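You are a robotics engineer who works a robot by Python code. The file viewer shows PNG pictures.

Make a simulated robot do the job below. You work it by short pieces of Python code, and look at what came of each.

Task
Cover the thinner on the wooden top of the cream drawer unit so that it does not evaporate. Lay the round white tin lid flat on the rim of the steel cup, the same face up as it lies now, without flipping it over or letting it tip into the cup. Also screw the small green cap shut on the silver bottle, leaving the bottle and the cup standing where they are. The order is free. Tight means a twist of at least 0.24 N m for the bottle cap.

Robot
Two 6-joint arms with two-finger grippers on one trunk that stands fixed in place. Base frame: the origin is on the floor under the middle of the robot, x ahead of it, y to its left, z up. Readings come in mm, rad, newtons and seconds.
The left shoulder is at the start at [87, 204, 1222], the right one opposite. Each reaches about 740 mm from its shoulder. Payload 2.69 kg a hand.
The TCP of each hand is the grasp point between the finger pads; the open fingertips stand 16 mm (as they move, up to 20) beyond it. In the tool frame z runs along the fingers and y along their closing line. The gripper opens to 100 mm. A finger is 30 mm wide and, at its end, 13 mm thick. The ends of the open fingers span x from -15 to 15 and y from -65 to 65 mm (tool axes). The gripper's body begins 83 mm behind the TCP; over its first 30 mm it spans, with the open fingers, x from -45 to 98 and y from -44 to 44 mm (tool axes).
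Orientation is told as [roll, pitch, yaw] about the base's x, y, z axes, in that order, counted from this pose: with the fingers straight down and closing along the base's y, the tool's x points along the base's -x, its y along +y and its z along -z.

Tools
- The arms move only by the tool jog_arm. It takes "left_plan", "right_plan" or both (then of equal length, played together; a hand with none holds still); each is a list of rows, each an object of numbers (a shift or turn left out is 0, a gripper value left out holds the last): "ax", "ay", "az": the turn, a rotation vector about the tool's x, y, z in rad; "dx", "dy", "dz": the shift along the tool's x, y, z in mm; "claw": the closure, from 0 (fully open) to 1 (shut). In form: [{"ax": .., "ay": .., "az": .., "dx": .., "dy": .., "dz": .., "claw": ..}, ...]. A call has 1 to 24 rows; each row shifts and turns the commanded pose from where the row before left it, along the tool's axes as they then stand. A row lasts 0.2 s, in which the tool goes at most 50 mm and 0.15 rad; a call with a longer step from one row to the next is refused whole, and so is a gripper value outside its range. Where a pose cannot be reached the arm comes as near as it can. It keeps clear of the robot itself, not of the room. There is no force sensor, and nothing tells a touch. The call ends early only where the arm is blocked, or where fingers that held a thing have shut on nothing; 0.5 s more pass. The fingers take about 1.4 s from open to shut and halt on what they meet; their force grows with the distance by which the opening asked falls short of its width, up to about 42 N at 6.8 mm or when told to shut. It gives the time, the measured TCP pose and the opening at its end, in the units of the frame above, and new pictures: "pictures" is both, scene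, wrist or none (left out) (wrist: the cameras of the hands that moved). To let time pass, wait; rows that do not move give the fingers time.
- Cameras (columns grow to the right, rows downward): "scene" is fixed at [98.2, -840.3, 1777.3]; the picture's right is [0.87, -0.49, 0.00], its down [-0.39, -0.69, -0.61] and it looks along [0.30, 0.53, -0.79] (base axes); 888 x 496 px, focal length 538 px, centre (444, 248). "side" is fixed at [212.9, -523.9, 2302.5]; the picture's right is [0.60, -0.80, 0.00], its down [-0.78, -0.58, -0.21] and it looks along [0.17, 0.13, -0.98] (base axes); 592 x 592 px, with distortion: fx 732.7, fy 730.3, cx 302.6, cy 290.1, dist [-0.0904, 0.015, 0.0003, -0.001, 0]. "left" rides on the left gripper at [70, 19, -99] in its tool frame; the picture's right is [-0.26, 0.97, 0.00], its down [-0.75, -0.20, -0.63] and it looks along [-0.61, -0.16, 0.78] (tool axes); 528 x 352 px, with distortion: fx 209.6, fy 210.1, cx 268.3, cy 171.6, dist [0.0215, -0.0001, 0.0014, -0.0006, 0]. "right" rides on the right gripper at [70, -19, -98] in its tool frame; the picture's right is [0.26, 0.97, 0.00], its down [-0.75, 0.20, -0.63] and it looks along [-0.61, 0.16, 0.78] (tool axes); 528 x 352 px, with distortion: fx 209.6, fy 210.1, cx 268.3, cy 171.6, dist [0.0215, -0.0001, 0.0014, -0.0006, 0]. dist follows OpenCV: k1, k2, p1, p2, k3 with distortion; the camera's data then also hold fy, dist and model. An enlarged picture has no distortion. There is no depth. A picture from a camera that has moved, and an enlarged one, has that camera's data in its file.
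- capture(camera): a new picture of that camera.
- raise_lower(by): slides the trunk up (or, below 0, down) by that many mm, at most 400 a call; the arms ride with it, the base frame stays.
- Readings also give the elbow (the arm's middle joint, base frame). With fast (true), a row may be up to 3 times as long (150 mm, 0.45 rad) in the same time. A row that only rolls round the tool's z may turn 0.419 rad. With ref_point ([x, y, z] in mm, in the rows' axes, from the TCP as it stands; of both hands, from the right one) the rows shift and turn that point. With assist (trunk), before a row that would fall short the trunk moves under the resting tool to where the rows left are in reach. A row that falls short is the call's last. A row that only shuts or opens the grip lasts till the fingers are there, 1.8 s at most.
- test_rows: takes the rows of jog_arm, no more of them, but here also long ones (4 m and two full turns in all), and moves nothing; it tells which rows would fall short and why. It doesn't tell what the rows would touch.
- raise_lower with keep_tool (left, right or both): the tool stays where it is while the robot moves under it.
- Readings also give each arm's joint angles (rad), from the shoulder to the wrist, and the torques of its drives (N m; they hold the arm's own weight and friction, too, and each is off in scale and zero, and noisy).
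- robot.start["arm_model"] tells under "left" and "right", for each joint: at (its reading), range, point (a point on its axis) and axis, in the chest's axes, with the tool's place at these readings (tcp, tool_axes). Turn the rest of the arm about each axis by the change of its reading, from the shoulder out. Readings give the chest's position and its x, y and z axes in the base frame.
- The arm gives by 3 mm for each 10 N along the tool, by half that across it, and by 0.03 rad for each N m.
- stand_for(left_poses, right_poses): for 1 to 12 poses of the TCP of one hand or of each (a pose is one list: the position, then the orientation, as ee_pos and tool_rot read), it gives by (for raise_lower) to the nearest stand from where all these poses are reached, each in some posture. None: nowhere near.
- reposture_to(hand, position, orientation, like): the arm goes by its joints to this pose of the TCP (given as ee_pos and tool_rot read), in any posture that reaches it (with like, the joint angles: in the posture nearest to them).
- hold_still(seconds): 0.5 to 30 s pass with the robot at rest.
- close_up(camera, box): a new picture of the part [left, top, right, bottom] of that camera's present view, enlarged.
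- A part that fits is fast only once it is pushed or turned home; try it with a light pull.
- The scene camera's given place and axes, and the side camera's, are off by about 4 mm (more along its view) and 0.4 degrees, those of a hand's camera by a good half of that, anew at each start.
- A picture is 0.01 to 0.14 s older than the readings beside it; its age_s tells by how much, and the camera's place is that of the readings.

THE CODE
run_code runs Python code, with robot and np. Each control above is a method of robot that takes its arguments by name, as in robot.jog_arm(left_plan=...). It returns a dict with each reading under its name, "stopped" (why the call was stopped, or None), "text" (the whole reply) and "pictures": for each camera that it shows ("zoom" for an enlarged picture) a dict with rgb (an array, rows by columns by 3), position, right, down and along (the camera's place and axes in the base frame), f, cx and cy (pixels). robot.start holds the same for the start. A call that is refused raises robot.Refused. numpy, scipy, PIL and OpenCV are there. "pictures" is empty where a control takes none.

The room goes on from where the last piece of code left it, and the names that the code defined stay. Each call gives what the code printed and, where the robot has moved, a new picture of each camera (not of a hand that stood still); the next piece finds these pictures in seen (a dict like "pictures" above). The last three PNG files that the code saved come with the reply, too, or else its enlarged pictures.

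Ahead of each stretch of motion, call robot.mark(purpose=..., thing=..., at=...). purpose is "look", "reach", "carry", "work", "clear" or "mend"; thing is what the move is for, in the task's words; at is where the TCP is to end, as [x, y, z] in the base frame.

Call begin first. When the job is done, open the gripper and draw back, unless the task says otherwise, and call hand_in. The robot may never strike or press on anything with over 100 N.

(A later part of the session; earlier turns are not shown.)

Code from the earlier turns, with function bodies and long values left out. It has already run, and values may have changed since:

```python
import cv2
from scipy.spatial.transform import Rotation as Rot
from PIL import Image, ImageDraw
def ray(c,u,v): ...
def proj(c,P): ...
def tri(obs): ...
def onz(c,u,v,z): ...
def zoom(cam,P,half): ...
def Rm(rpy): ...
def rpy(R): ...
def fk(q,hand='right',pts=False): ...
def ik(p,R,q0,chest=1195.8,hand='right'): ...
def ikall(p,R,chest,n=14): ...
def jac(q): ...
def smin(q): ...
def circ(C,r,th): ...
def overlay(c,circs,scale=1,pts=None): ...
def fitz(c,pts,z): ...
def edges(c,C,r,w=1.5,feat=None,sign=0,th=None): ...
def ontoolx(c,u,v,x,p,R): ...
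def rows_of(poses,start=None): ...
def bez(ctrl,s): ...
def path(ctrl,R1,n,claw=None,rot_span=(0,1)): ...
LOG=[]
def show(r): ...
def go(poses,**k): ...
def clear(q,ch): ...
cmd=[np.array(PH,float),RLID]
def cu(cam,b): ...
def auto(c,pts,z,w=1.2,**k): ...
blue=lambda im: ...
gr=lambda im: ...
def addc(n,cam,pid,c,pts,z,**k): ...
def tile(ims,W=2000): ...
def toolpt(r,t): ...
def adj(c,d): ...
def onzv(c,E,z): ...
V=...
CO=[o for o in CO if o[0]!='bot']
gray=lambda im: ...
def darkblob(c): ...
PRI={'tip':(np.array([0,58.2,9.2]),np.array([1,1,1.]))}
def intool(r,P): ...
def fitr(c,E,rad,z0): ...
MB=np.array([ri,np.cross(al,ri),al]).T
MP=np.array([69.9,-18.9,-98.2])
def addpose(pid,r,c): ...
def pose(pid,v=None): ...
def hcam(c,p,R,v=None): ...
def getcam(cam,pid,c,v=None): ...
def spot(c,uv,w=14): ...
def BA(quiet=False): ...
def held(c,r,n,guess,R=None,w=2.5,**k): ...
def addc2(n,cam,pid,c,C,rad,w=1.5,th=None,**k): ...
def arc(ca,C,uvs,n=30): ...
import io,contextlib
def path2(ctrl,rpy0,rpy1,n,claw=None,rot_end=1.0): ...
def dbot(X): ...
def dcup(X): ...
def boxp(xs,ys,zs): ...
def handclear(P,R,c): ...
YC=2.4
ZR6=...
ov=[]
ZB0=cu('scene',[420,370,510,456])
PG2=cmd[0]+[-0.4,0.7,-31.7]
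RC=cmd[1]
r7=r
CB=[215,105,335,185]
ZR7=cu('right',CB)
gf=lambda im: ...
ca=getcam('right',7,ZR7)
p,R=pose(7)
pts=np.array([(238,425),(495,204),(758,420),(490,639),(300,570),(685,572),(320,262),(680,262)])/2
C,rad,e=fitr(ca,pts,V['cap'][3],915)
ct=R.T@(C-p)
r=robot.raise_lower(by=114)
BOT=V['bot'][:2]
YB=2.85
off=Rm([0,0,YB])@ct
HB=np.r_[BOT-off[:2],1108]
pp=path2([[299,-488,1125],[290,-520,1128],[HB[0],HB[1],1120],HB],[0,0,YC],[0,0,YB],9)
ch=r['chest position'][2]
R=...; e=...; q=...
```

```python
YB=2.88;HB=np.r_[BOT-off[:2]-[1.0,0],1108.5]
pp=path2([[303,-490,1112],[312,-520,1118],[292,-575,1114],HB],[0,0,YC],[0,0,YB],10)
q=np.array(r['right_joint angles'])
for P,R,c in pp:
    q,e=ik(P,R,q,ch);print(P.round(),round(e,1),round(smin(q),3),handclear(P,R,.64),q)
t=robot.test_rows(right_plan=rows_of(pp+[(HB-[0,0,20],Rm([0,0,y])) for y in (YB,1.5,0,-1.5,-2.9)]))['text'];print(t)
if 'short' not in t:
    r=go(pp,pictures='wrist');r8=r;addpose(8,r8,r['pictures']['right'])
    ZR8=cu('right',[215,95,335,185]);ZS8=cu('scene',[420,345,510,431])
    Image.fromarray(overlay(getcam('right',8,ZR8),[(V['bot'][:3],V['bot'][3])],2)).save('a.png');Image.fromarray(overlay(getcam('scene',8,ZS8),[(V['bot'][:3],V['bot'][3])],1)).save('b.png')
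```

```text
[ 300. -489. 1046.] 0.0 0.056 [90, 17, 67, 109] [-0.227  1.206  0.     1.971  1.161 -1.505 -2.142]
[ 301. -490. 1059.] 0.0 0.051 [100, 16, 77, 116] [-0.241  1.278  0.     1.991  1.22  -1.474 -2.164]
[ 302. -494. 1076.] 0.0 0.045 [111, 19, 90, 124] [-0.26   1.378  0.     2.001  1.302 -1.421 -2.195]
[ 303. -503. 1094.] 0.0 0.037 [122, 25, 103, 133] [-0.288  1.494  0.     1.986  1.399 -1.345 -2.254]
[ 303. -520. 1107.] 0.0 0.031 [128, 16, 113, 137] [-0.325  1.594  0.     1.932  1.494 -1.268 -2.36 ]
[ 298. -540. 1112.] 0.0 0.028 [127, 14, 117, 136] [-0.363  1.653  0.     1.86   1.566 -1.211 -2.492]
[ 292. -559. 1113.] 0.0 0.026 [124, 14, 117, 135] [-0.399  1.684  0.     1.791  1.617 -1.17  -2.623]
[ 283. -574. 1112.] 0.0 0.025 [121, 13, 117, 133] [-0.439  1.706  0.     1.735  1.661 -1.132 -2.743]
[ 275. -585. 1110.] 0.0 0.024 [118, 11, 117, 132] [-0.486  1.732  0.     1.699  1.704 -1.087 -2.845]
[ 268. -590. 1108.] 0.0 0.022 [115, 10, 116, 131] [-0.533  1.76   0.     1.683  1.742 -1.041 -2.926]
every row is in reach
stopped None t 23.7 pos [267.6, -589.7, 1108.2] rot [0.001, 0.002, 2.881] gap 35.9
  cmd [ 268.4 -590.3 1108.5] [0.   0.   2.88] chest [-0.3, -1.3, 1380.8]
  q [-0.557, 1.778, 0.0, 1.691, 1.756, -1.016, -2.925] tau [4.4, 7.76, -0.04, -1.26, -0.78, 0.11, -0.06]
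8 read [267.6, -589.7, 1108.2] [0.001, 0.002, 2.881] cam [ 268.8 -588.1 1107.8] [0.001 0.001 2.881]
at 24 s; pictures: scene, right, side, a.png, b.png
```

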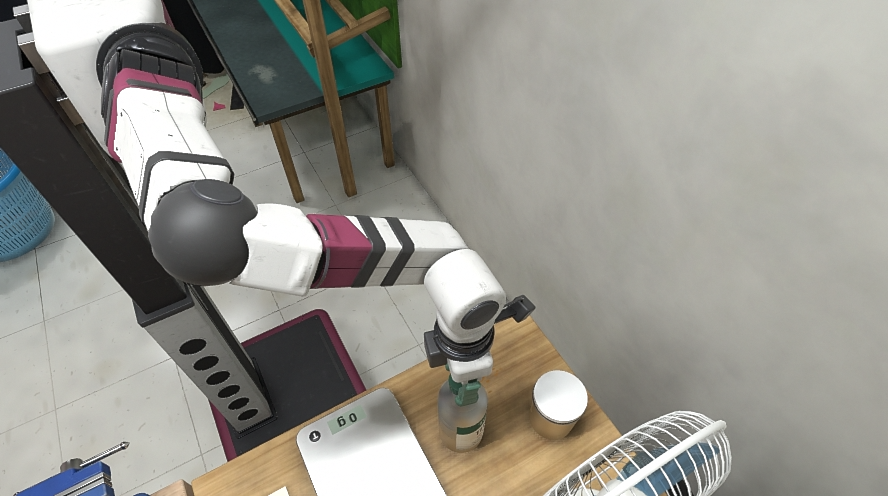

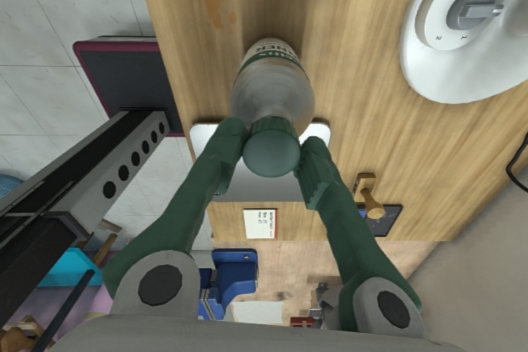

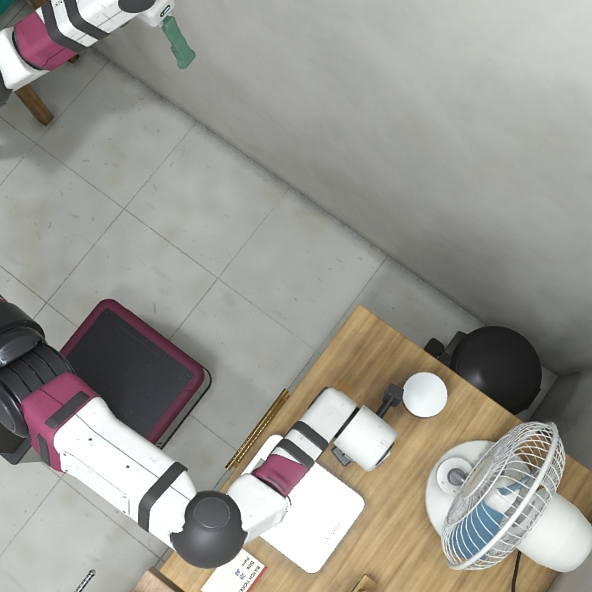

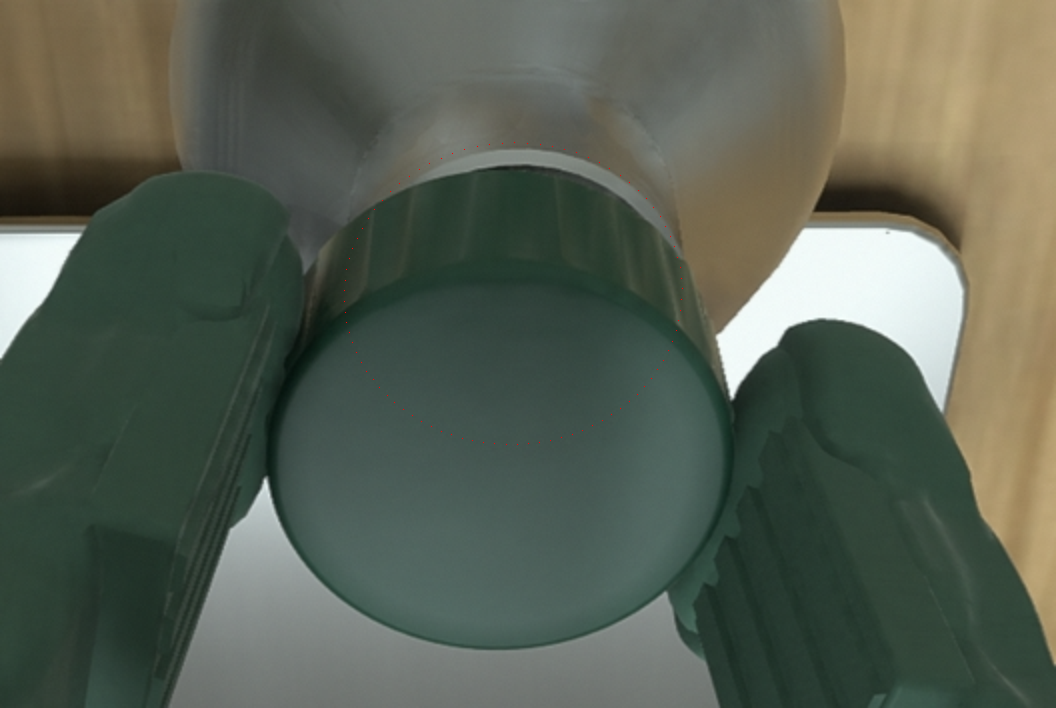

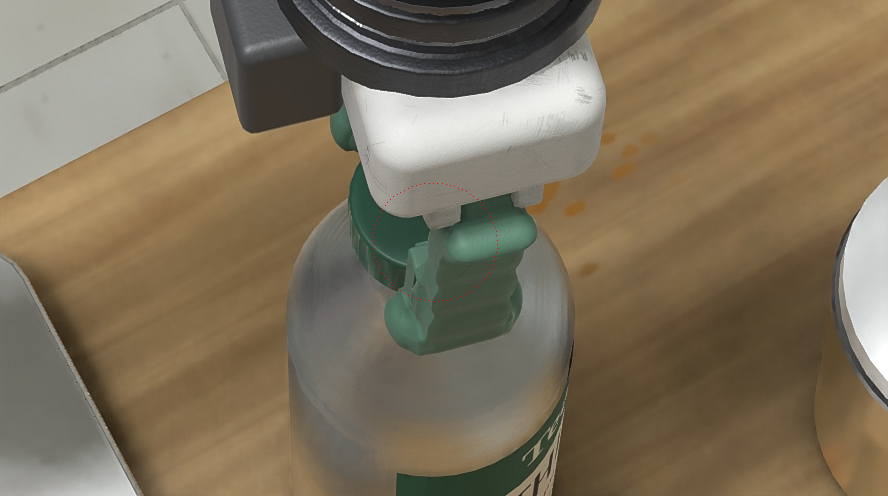

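```python
ov=[];p,R=pose(8);C=p+R@ct;V['cap2']=np.r_[C,V['cap'][3]];PRI['cap2']=(V['cap2'].copy(),np.array([50,50,50,.08]))
ca=getcam('right',8,ZR8)
E=np.array([(270,452),(500,274),(732,445),(498,648),(330,588),(668,585),(345,322),(670,330)])/2-.25
print(fitz(ca,E,C[2]));CO.append(('cap2','right',8,ZR8,E));ov.append(overlay(ca,[(C,18)],2,E))
Cb,rad,_=fitz(ca,[(205,90),(260,74),(305,87),(340,124)],V['bot'][2])
addc2('bot','right',8,ZR8,Cb,rad,w=.8,th=arc(ca,Cb,[((210,87),(260,74),(336,117))],40),feat=blue,sign=-1)
cs=getcam('scene',None,ZS8)
E=np.array([(361,165),(352,180),(349,200),(355,225),(372,250),(390,261),(402,265)],float)
print(fitz(cs,E,C[2]));CO.append(('cap2','scene',None,ZS8,E));ov.append(overlay(cs,[(C,18)],3,E)[400:1000,900:1500])
with contextlib.redirect_stdout(io.StringIO()): BA()
p,R=pose(8);print(p,V['bot'],V['cap2'],'offset',V['bot'][:3]-V['cap2'][:3],'cap in tool',R.T@(V['cap2'][:3]-p))
Image.fromarray(tile(ov,2300)).save('a.png')
```

```text
(array([ 268.566, -589.078, 1101.48 ]), np.float64(17.522340531586675), np.float64(0.09146697987578456))
bot right [ 268.981 -590.812 1076.98 ] 15.34 0.019 40
(array([ 265.95 , -589.118, 1101.48 ]), np.float64(16.094590233268885), np.float64(0.07774868459132733))
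[ 268.534 -588.707 1108.025] [ 269.874 -590.648 1076.722   14.835] [ 268.034 -588.959 1100.012   17.87 ] offset [  1.84   -1.689 -23.29 ] cap in tool [-0.427  0.363  8.013]
at 24 s; pictures: none, as the robot has not moved
```

```python
Z=cu('right',CB)
a=cv2.Canny(cv2.GaussianBlur(overlay(ZR7,[],2),(0,0),1.5),8,20);b=overlay(Z,[],2);b=np.clip(b*1.6,0,255).astype(np.uint8);b2=b.copy();b2[a>0]=(255,0,0)
p,R=pose(8);ca=getcam('right',8,dict(Z,rgb=np.clip(Z['rgb']*1.6,0,255).astype(np.uint8)))
Image.fromarray(b2).save('a.png');Image.fromarray(overlay(ca,[(p+R@ct,17.98),(p+R@ct-[0,0,15],17.98)],2)).save('b.png')
cs=getcam('scene',None,ZS8)
Image.fromarray(overlay(cs,[(p+R@ct,17.98),(p+R@ct-[0,0,15],17.98)],3)[400:1000,900:1500]).save('c.png')
```

```text
at 24 s; pictures: a.png, b.png, c.png
```

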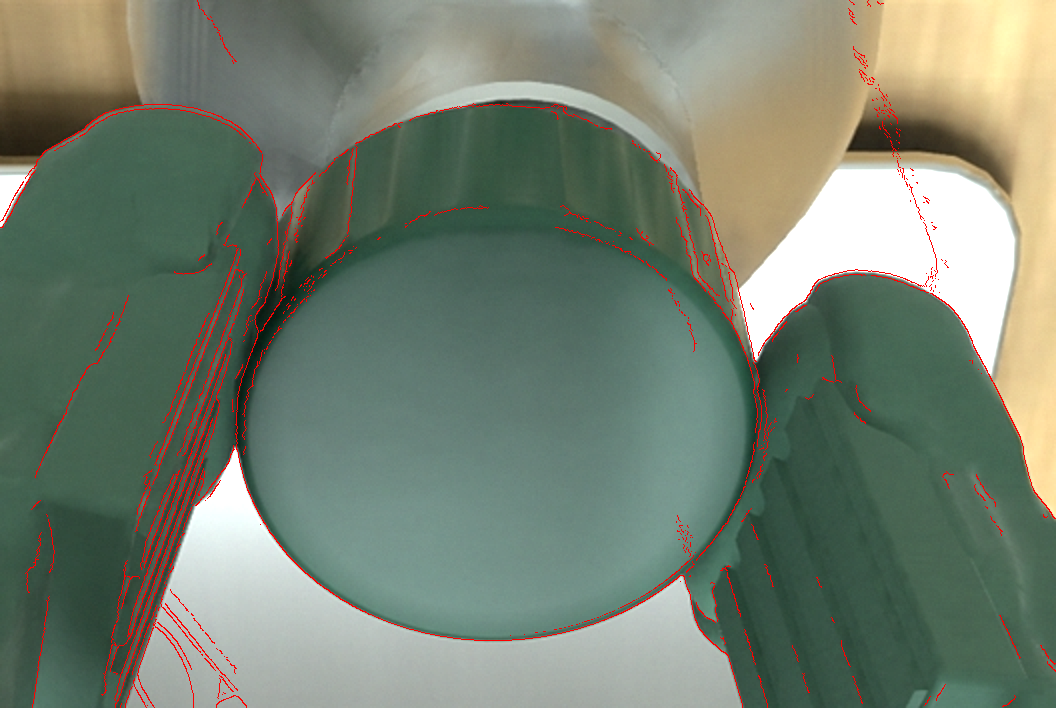

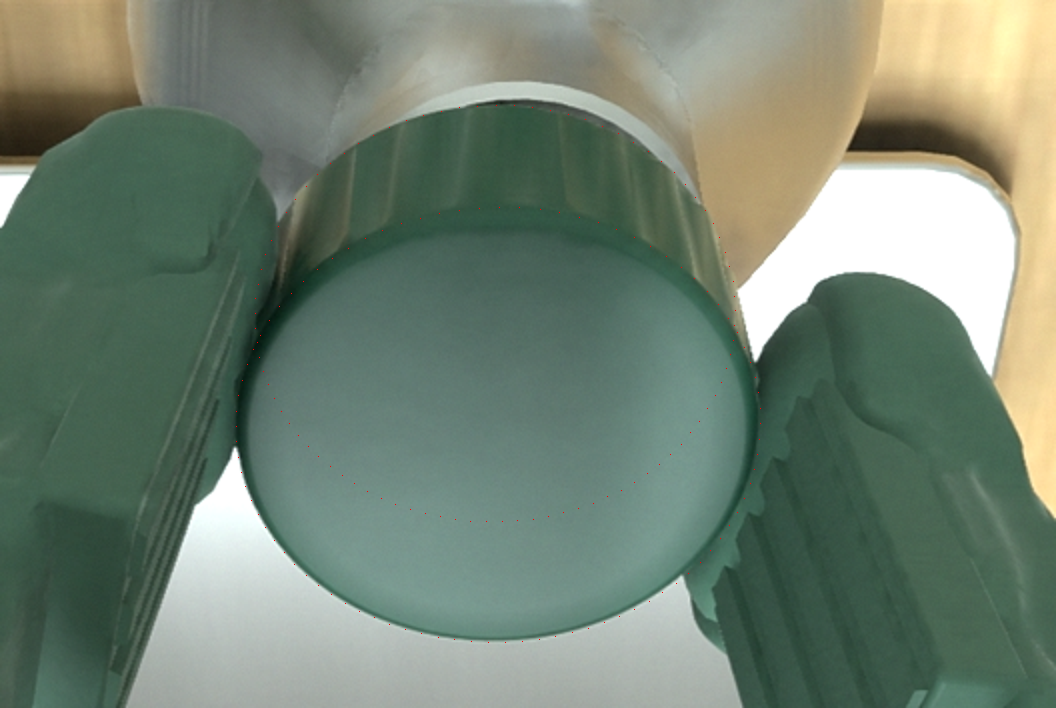

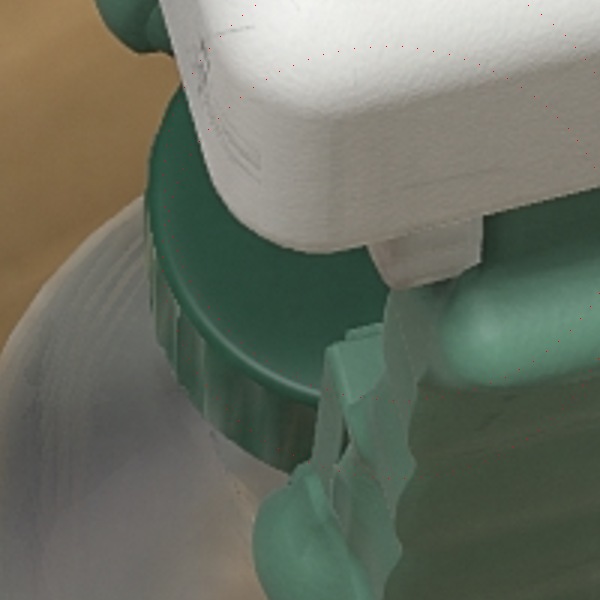

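```python
RB=cmd[1];XY=cmd[0][:2]+[1.4,-1.5]
def state(r):
    q=np.array(r['right_joint angles']);p,R=fk(q);pc=None
    c=r['pictures'].get('right')
    if c is not None:
        B=np.array([c['right'],c['down'],c['along']]).T;pc=c['position']-Rot.from_matrix(B@MB.T).as_matrix()@MP
    pf=np.array(r['chest axes']).T@p+r['chest position']
    print('  read-cmd',(np.array(r['right_ee_pos'])-cmd[0]).round(1),'cam-cmd',None if pc is None else (pc-cmd[0]).round(1),'fk-cmd',(pf-cmd[0]).round(1),'yaw err',round(Rot.from_matrix(Rm(r['right_tool_rot'])@cmd[1].T).as_rotvec()[2],3))
state(r8)
def look(name='a.png'):
    global ZRl,ZSl
    ZRl=cu('right',[165,30,385,185]);ZSl=cu('scene',[420,370,510,456])
    Image.fromarray(tile([overlay(ZRl,[],2),ZSl['rgb'][:,150:750]])).save(name)
robot.mark(purpose='carry',thing='small green cap',at=[float(XY[0]),float(XY[1]),1090.0])
r=go([(np.r_[XY,1104.5],RB),(np.r_[XY,1099.5],RB),(np.r_[XY,1094.5],RB)],pictures='wrist');state(r);look()
```

```text
read-cmd [-0.8  0.6 -0.3] cam-cmd [ 0.5  2.2 -0.7] fk-cmd [-1.2  0.2 -0.7] yaw err 0.001
stopped None t 24.7 pos [270.1, -590.9, 1093.4] rot [0.001, 0.002, 2.879] gap 35.9
  cmd [ 269.8 -591.8 1094.5] [0.   0.   2.88] chest [0.3, -0.6, 1381.4]
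  q [-0.431, 1.623, 0.0, 1.669, 1.609, -1.155, -2.909] tau [5.0, 8.29, 0.11, -0.45, -1.15, 0.14, -0.03]
  read-cmd [ 0.3  0.9 -1.1] cam-cmd [ 0.8  0.8 -1.1] fk-cmd [ 1.   0.6 -0.3] yaw err -0.001
at 25 s; pictures: scene, right, side, a.png
```

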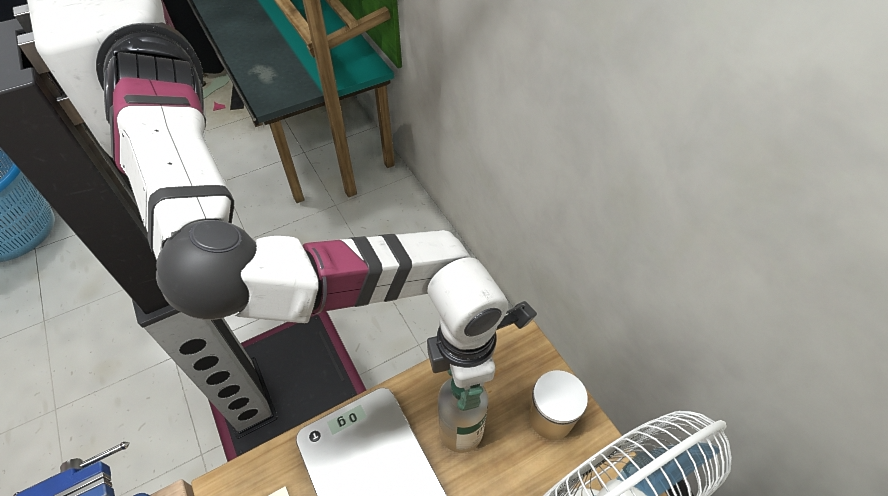

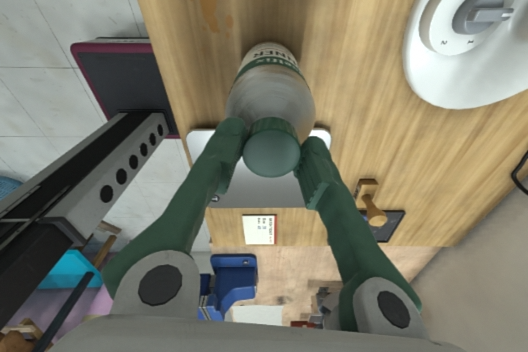

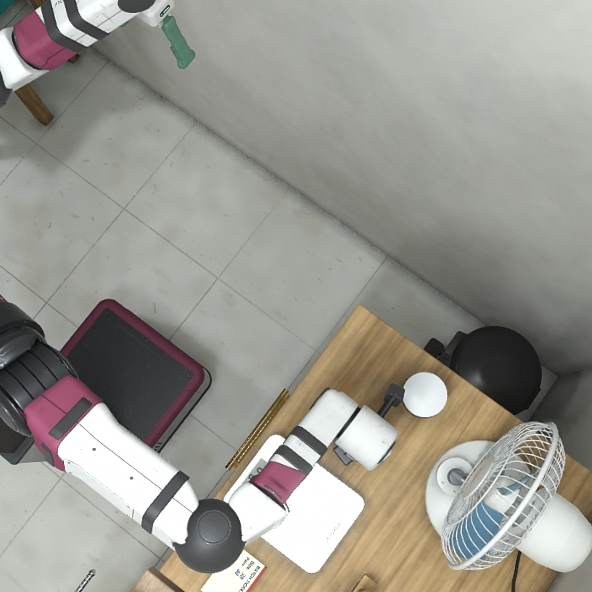

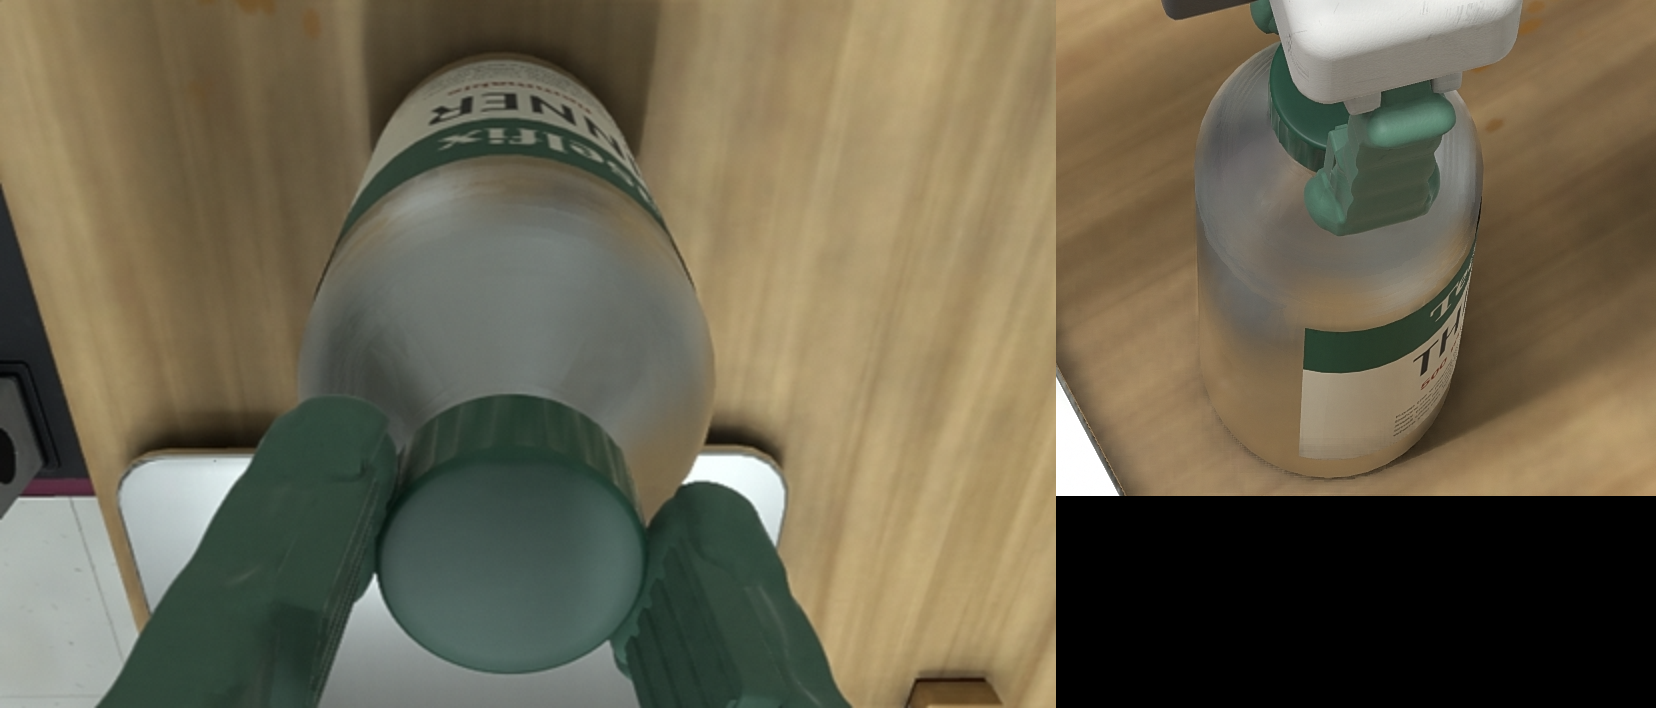

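```python
def track(Z=None):
    Z=Z or ZSl;out=[]
    g0=cv2.cvtColor(ZB0['rgb'],cv2.COLOR_RGB2GRAY);g=cv2.cvtColor(Z['rgb'],cv2.COLOR_RGB2GRAY)
    for x0,y0,x1,y1,w in ((380,312,425,385,70),(500,280,560,390,60)):
        m=cv2.matchTemplate(g[y0-40:y1+40,x0-w:x1+w],g0[y0:y1,x0:x1],cv2.TM_CCOEFF_NORMED);j=np.unravel_index(m.argmax(),m.shape)
        out.append((int(j[1]-w),int(j[0]-40),round(float(m.max()),2)))
    print('  label shift px (2.3 px per degree)',out);return out
track()
r=go([(np.r_[XY,1090.5],RB),(np.r_[XY,1087],RB)],pictures='wrist');state(r);look();track()
```

```text
label shift px (2.3 px per degree) [(2, 0, 0.98), (1, 1, 0.94)]
stopped None t 25.3 pos [270.4, -590.6, 1092.2] rot [0.002, 0.003, 2.881] gap 35.9
  cmd [ 269.8 -591.8 1087. ] [0.   0.   2.88] chest [-2.5, 2.1, 1381.0]
  q [-0.398, 1.587, 0.0, 1.656, 1.574, -1.19, -2.911] tau [2.57, 6.02, 0.0, 0.46, 0.39, 0.18, 0.0]
  read-cmd [0.6 1.2 5.2] cam-cmd [2.1 0.7 4.8] fk-cmd [0.3 0.9 5.2] yaw err 0.001
  label shift px (2.3 px per degree) [(5, -2, 1.0), (5, -2, 0.99)]
at 25 s; pictures: scene, side, a.png
```

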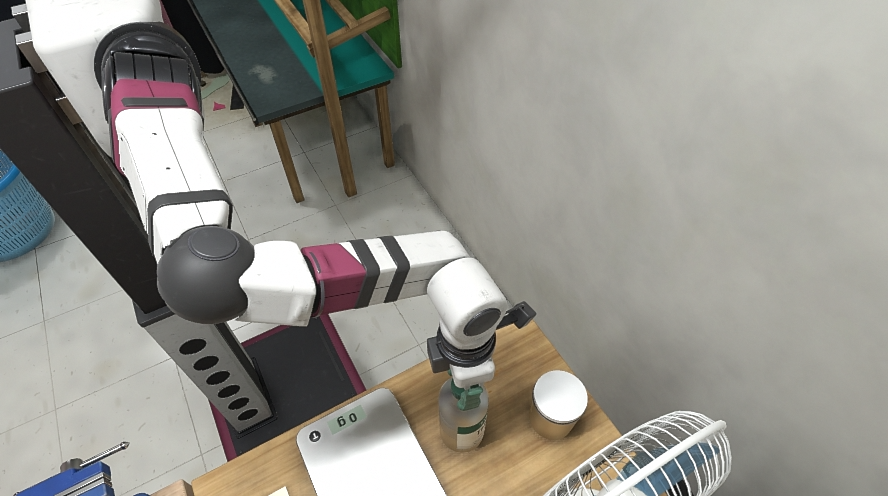

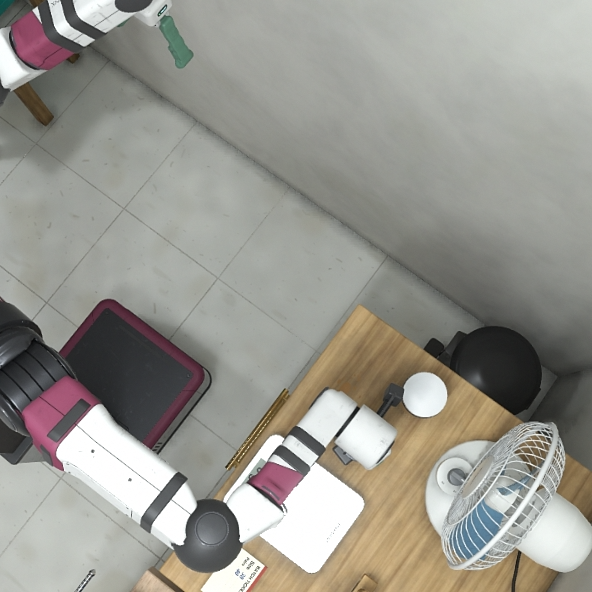

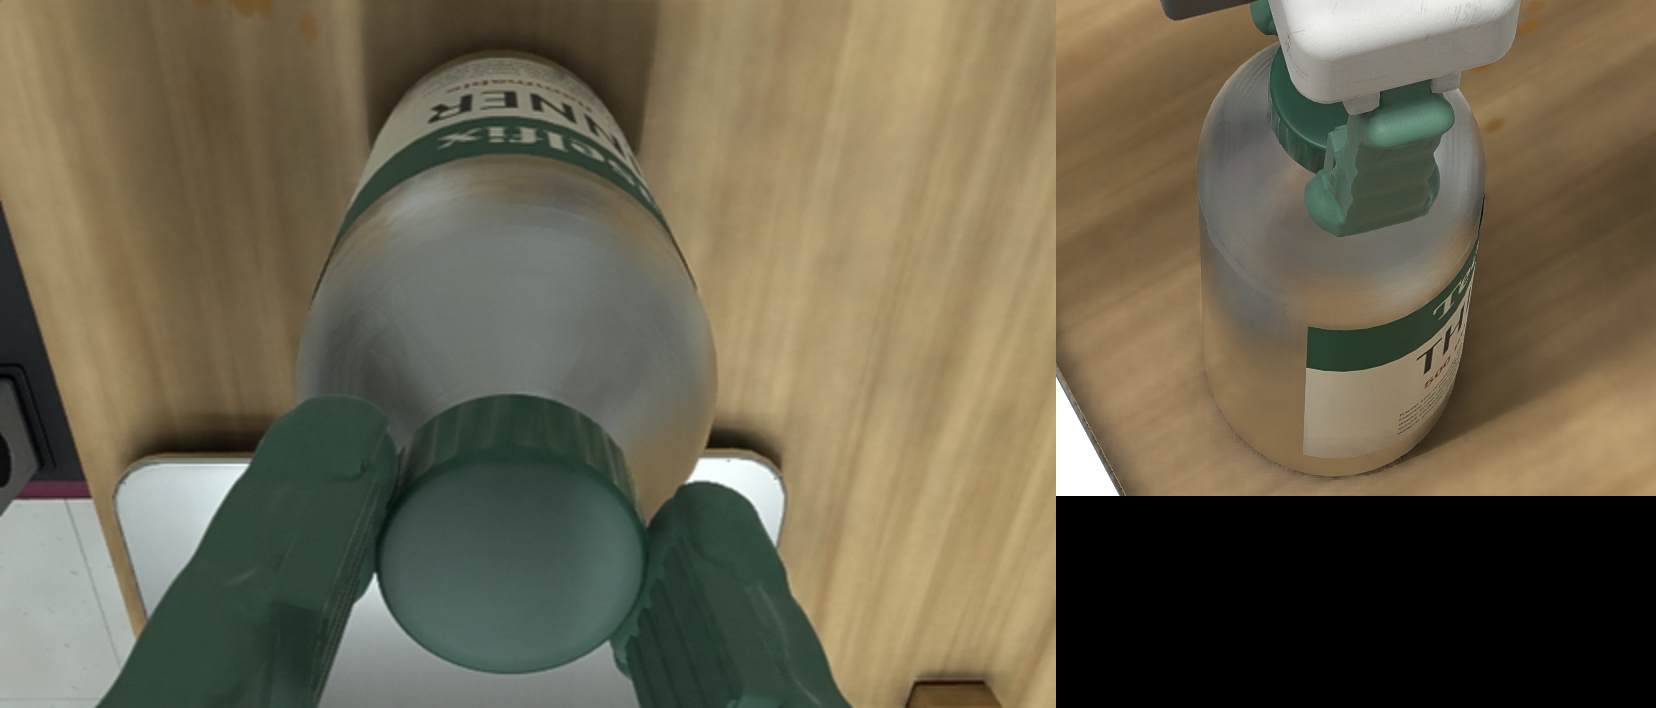

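```python
yaw=YB
def turn(a,n,dz=0.0):
    global yaw
    P=cmd[0].copy();pp=[(P+[0,0,dz*(i+1)/n],Rm([0,0,yaw-a*(i+1)/n])) for i in range(n)]
    rows=[dict(az=float(a/n),dz=float(-dz/n)) if dz else dict(az=float(a/n)) for i in range(n)]
    r=robot.jog_arm(right_plan=rows,pictures='wrist');cmd[0],cmd[1]=pp[-1];yaw-=a;LOG.append(r)
    show(r);state(r);look();track();print('  turned deg',round(np.degrees(YB-yaw)))
    if r['stopped']: print(r['text'])
    return r
robot.mark(purpose='work',thing='small green cap',at=[270.5,-590.6,1088.0])
r=turn(0.45,3)
```

```text
stopped None t 26.3 pos [270.5, -590.6, 1091.8] rot [0.0, 0.004, 2.438] gap 35.9
  cmd [ 269.8 -591.8 1087. ] [0.   0.   2.43] chest [-1.7, 1.7, 1379.6]
  q [-0.407, 1.595, 0.0, 1.66, 1.581, -1.178, -2.468] tau [2.06, 6.2, 0.06, 0.45, 0.22, 0.37, 0.02]
  read-cmd [0.7 1.2 4.8] cam-cmd [1.  0.7 4.7] fk-cmd [1.  1.2 3.9] yaw err 0.008
  label shift px (2.3 px per degree) [(5, -2, 0.99), (5, -1, 0.98)]
  turned deg 26
at 26 s; pictures: scene, right, side, a.png
```

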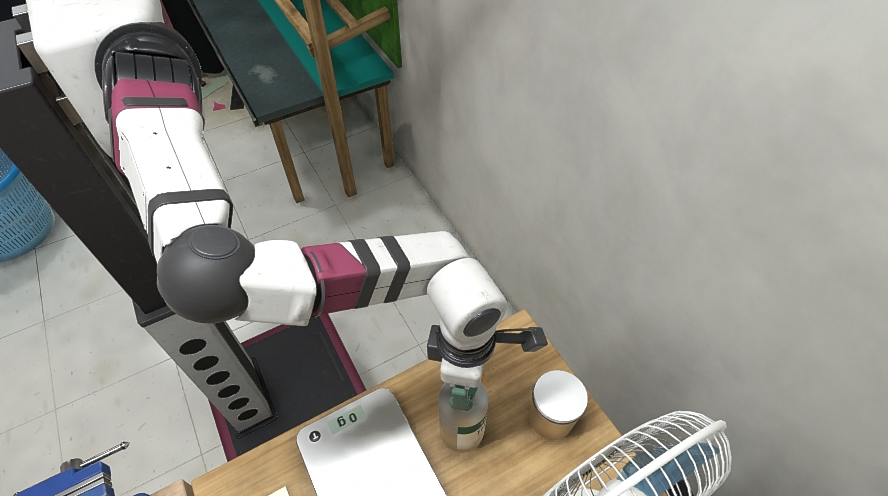

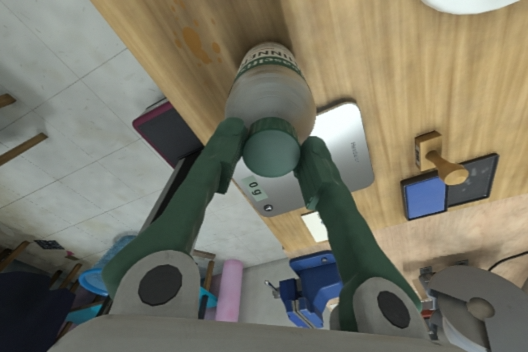

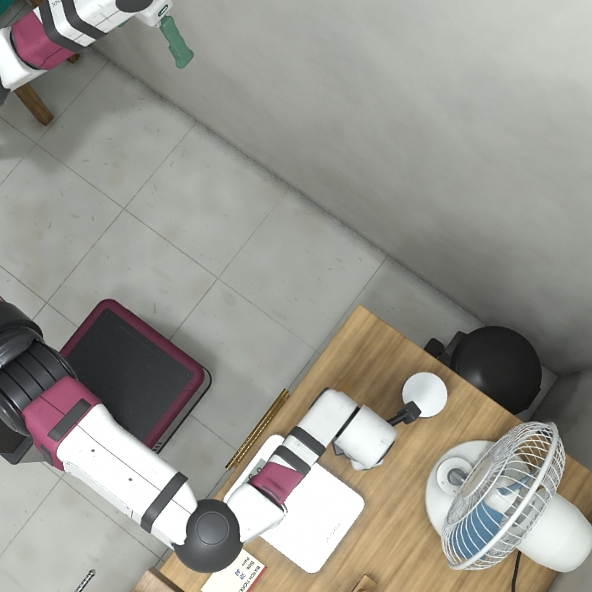

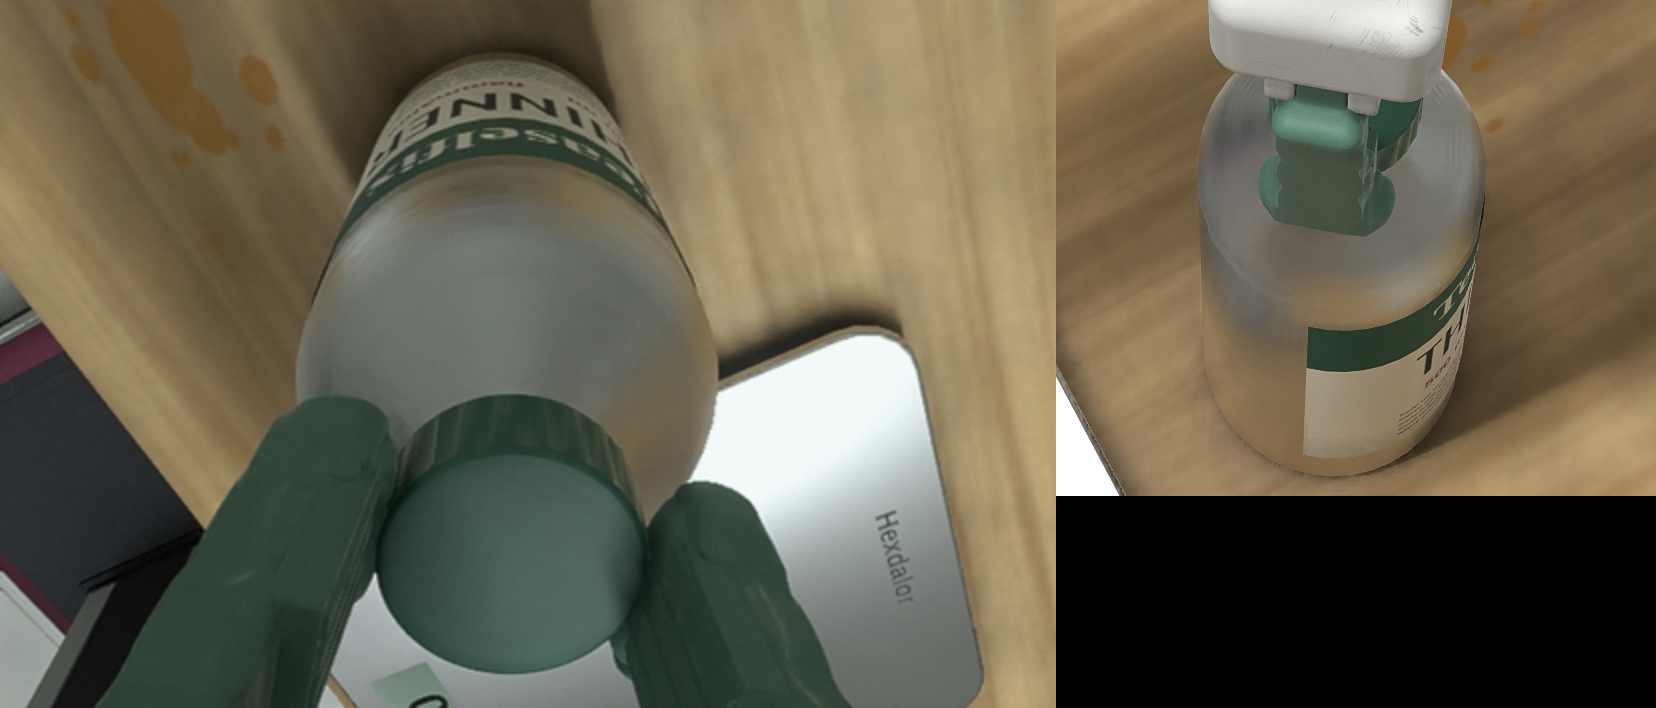

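```python
r=turn(2.66,18,dz=-2.0)
```

```text
stopped None t 30.2 pos [273.7, -592.0, 1090.4] rot [-0.004, 0.0, -0.225] gap 35.9
  cmd [ 269.8 -591.8 1085. ] [ 0.    0.   -0.23] chest [-0.5, 2.3, 1380.9]
  q [-0.387, 1.573, 0.0, 1.649, 1.562, -1.201, 0.192] tau [2.6, 5.29, -0.03, 0.05, 0.5, 0.16, -0.04]
  read-cmd [ 3.9 -0.2  5.4] cam-cmd [2.  1.4 5.4] fk-cmd [2.6 0.1 5.5] yaw err 0.005
  label shift px (2.3 px per degree) [(5, -2, 0.99), (5, -2, 0.98)]
  turned deg 178
at 30 s; pictures: scene, right, side, a.png
```

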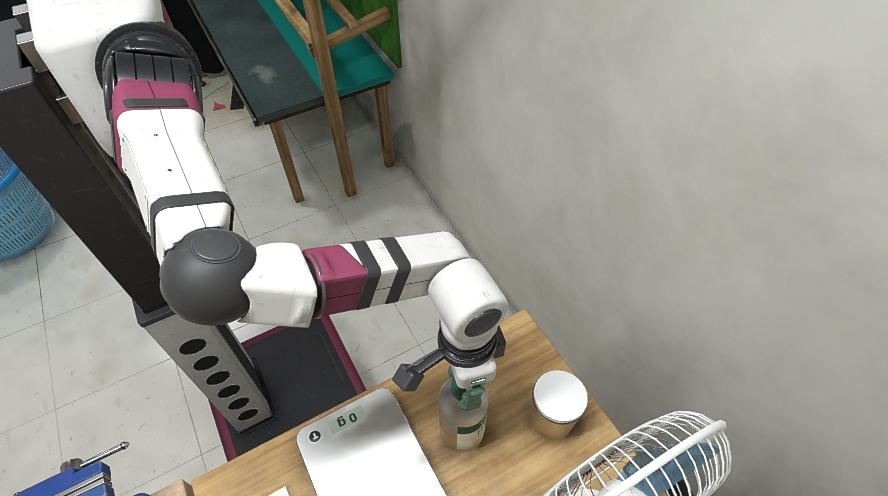

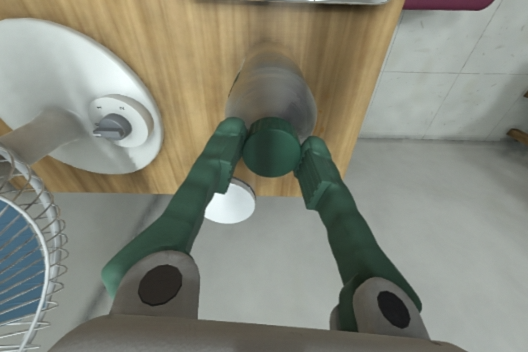

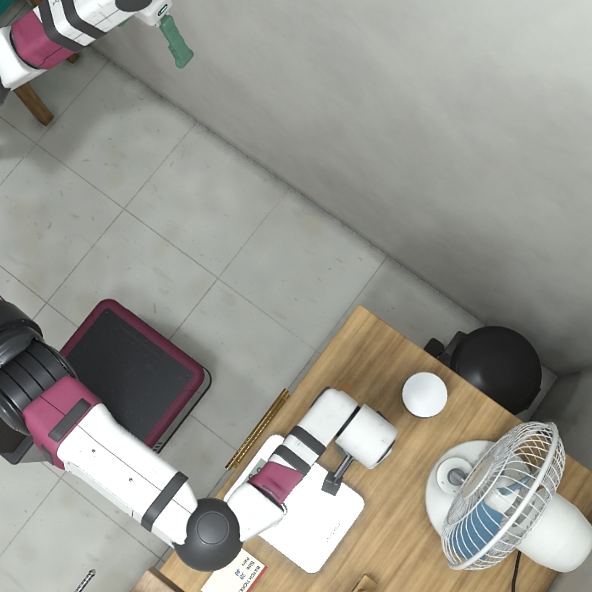

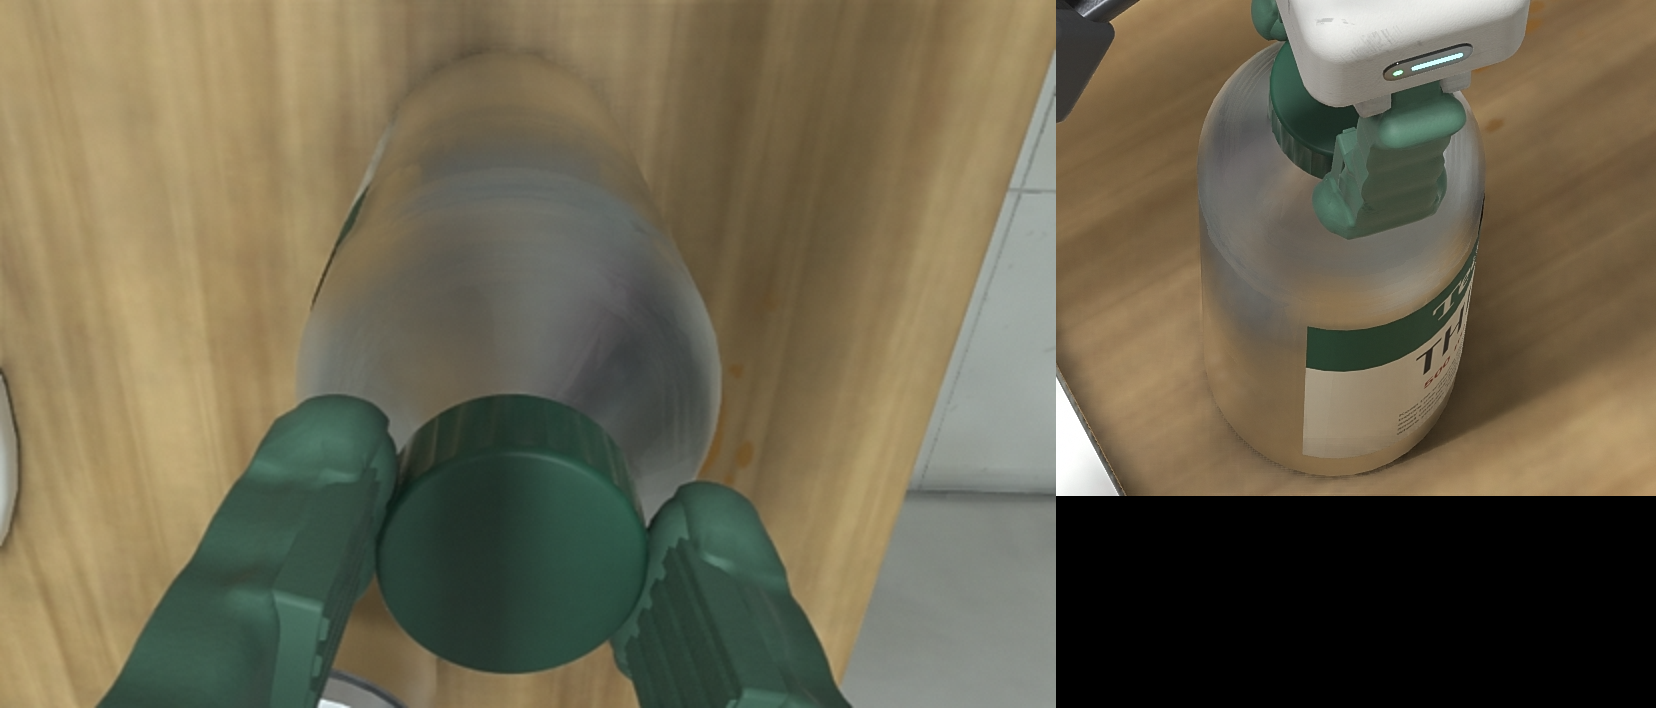

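```python
for a,n,dz in ((0.88,6,-1.5),(0.44,3,-.5),(0.44,3,-.4),(0.44,3,-.3),(0.50,4,-.3)):
    r=turn(a,n,dz)
    tr=track()
    if abs(r['right_joint torques'][6]+0.02)>0.11 or abs(tr[0][0]-5)>3 or r['stopped']: break
```

```text
stopped None t 31.8 pos [271.0, -591.3, 1090.2] rot [-0.003, -0.007, -1.104] gap 35.9
  cmd [ 269.8 -591.8 1083.5] [ 0.    0.   -1.11] chest [-0.5, 1.6, 1381.4]
  q [-0.403, 1.583, 0.0, 1.662, 1.566, -1.183, 1.077] tau [1.45, 5.15, 0.03, 0.81, 0.87, 0.17, 0.05]
  read-cmd [1.2 0.5 6.7] cam-cmd [1.4 1.9 5.8] fk-cmd [1.8 1.3 6.7] yaw err 0.006
  label shift px (2.3 px per degree) [(3, -3, 0.99), (4, -3, 0.95)]
  turned deg 229
  label shift px (2.3 px per degree) [(3, -3, 0.99), (4, -3, 0.95)]
stopped None t 32.8 pos [270.9, -591.2, 1089.8] rot [0.004, -0.007, -1.547] gap 35.9
  cmd [ 269.8 -591.8 1083. ] [ 0.    0.   -1.55] chest [-2.3, 2.9, 1381.0]
  q [-0.396, 1.576, 0.0, 1.658, 1.56, -1.19, 1.52] tau [1.92, 4.26, 0.23, 0.47, 0.95, -0.06, 0.01]
  read-cmd [1.1 0.6 6.8] cam-cmd [1.6 1.6 6.9] fk-cmd [0.6 1.9 6.7] yaw err 0.003
  label shift px (2.3 px per degree) [(3, -3, 1.0), (4, -3, 0.95)]
  turned deg 254
  label shift px (2.3 px per degree) [(3, -3, 1.0), (4, -3, 0.95)]
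stopped None t 33.8 pos [270.7, -589.3, 1089.7] rot [0.005, -0.01, -1.985] gap 35.9
  cmd [ 269.8 -591.8 1082.6] [ 0.    0.   -1.99] chest [-2.8, 3.0, 1381.0]
  q [-0.384, 1.566, 0.0, 1.658, 1.545, -1.206, 1.965] tau [1.37, 4.82, 0.13, 0.59, 1.05, 0.37, -0.02]
  read-cmd [0.9 2.5 7.1] cam-cmd [1.5 2.2 6.5] fk-cmd [1.  1.9 7.1] yaw err 0.005
  label shift px (2.3 px per degree) [(3, -4, 0.99), (4, -3, 0.95)]
  turned deg 279
  label shift px (2.3 px per degree) [(3, -4, 0.99), (4, -3, 0.95)]
stopped None t 34.8 pos [270.4, -589.7, 1089.4] rot [0.004, -0.003, -2.426] gap 35.9
  cmd [ 269.8 -591.8 1082.3] [ 0.    0.   -2.43] chest [-2.0, 3.0, 1381.0]
  q [-0.393, 1.571, 0.0, 1.655, 1.557, -1.197, 2.396] tau [2.39, 4.32, 0.04, 0.23, 0.88, 0.31, 0.01]
  read-cmd [0.6 2.1 7.1] cam-cmd [1.6 0.5 6.4] fk-cmd [0.  1.8 6.5] yaw err 0.004
  label shift px (2.3 px per degree) [(3, -2, 0.99), (4, -2, 0.98)]
  turned deg 304
  label shift px (2.3 px per degree) [(3, -2, 0.99), (4, -2, 0.98)]
stopped None t 35.9 pos [269.9, -590.0, 1088.2] rot [0.004, 0.0, -2.928] gap 35.9
  cmd [ 269.8 -591.8 1082. ] [ 0.    0.   -2.93] chest [-2.4, 3.2, 1381.0]
  q [-0.387, 1.566, 0.0, 1.653, 1.553, -1.203, 2.896] tau [1.7, 4.68, 0.07, 0.85, 1.02, 0.27, 0.01]
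  read-cmd [0.1 1.8 6.2] cam-cmd [2.6 1.6 6.4] fk-cmd [0.1 1.9 6.8] yaw err 0.002
  label shift px (2.3 px per degree) [(2, -3, 0.99), (3, -2, 0.94)]
  turned deg 333
  label shift px (2.3 px per degree) [(2, -3, 0.99), (3, -2, 0.94)]
at 36 s; pictures: scene, right, side, a.png
```

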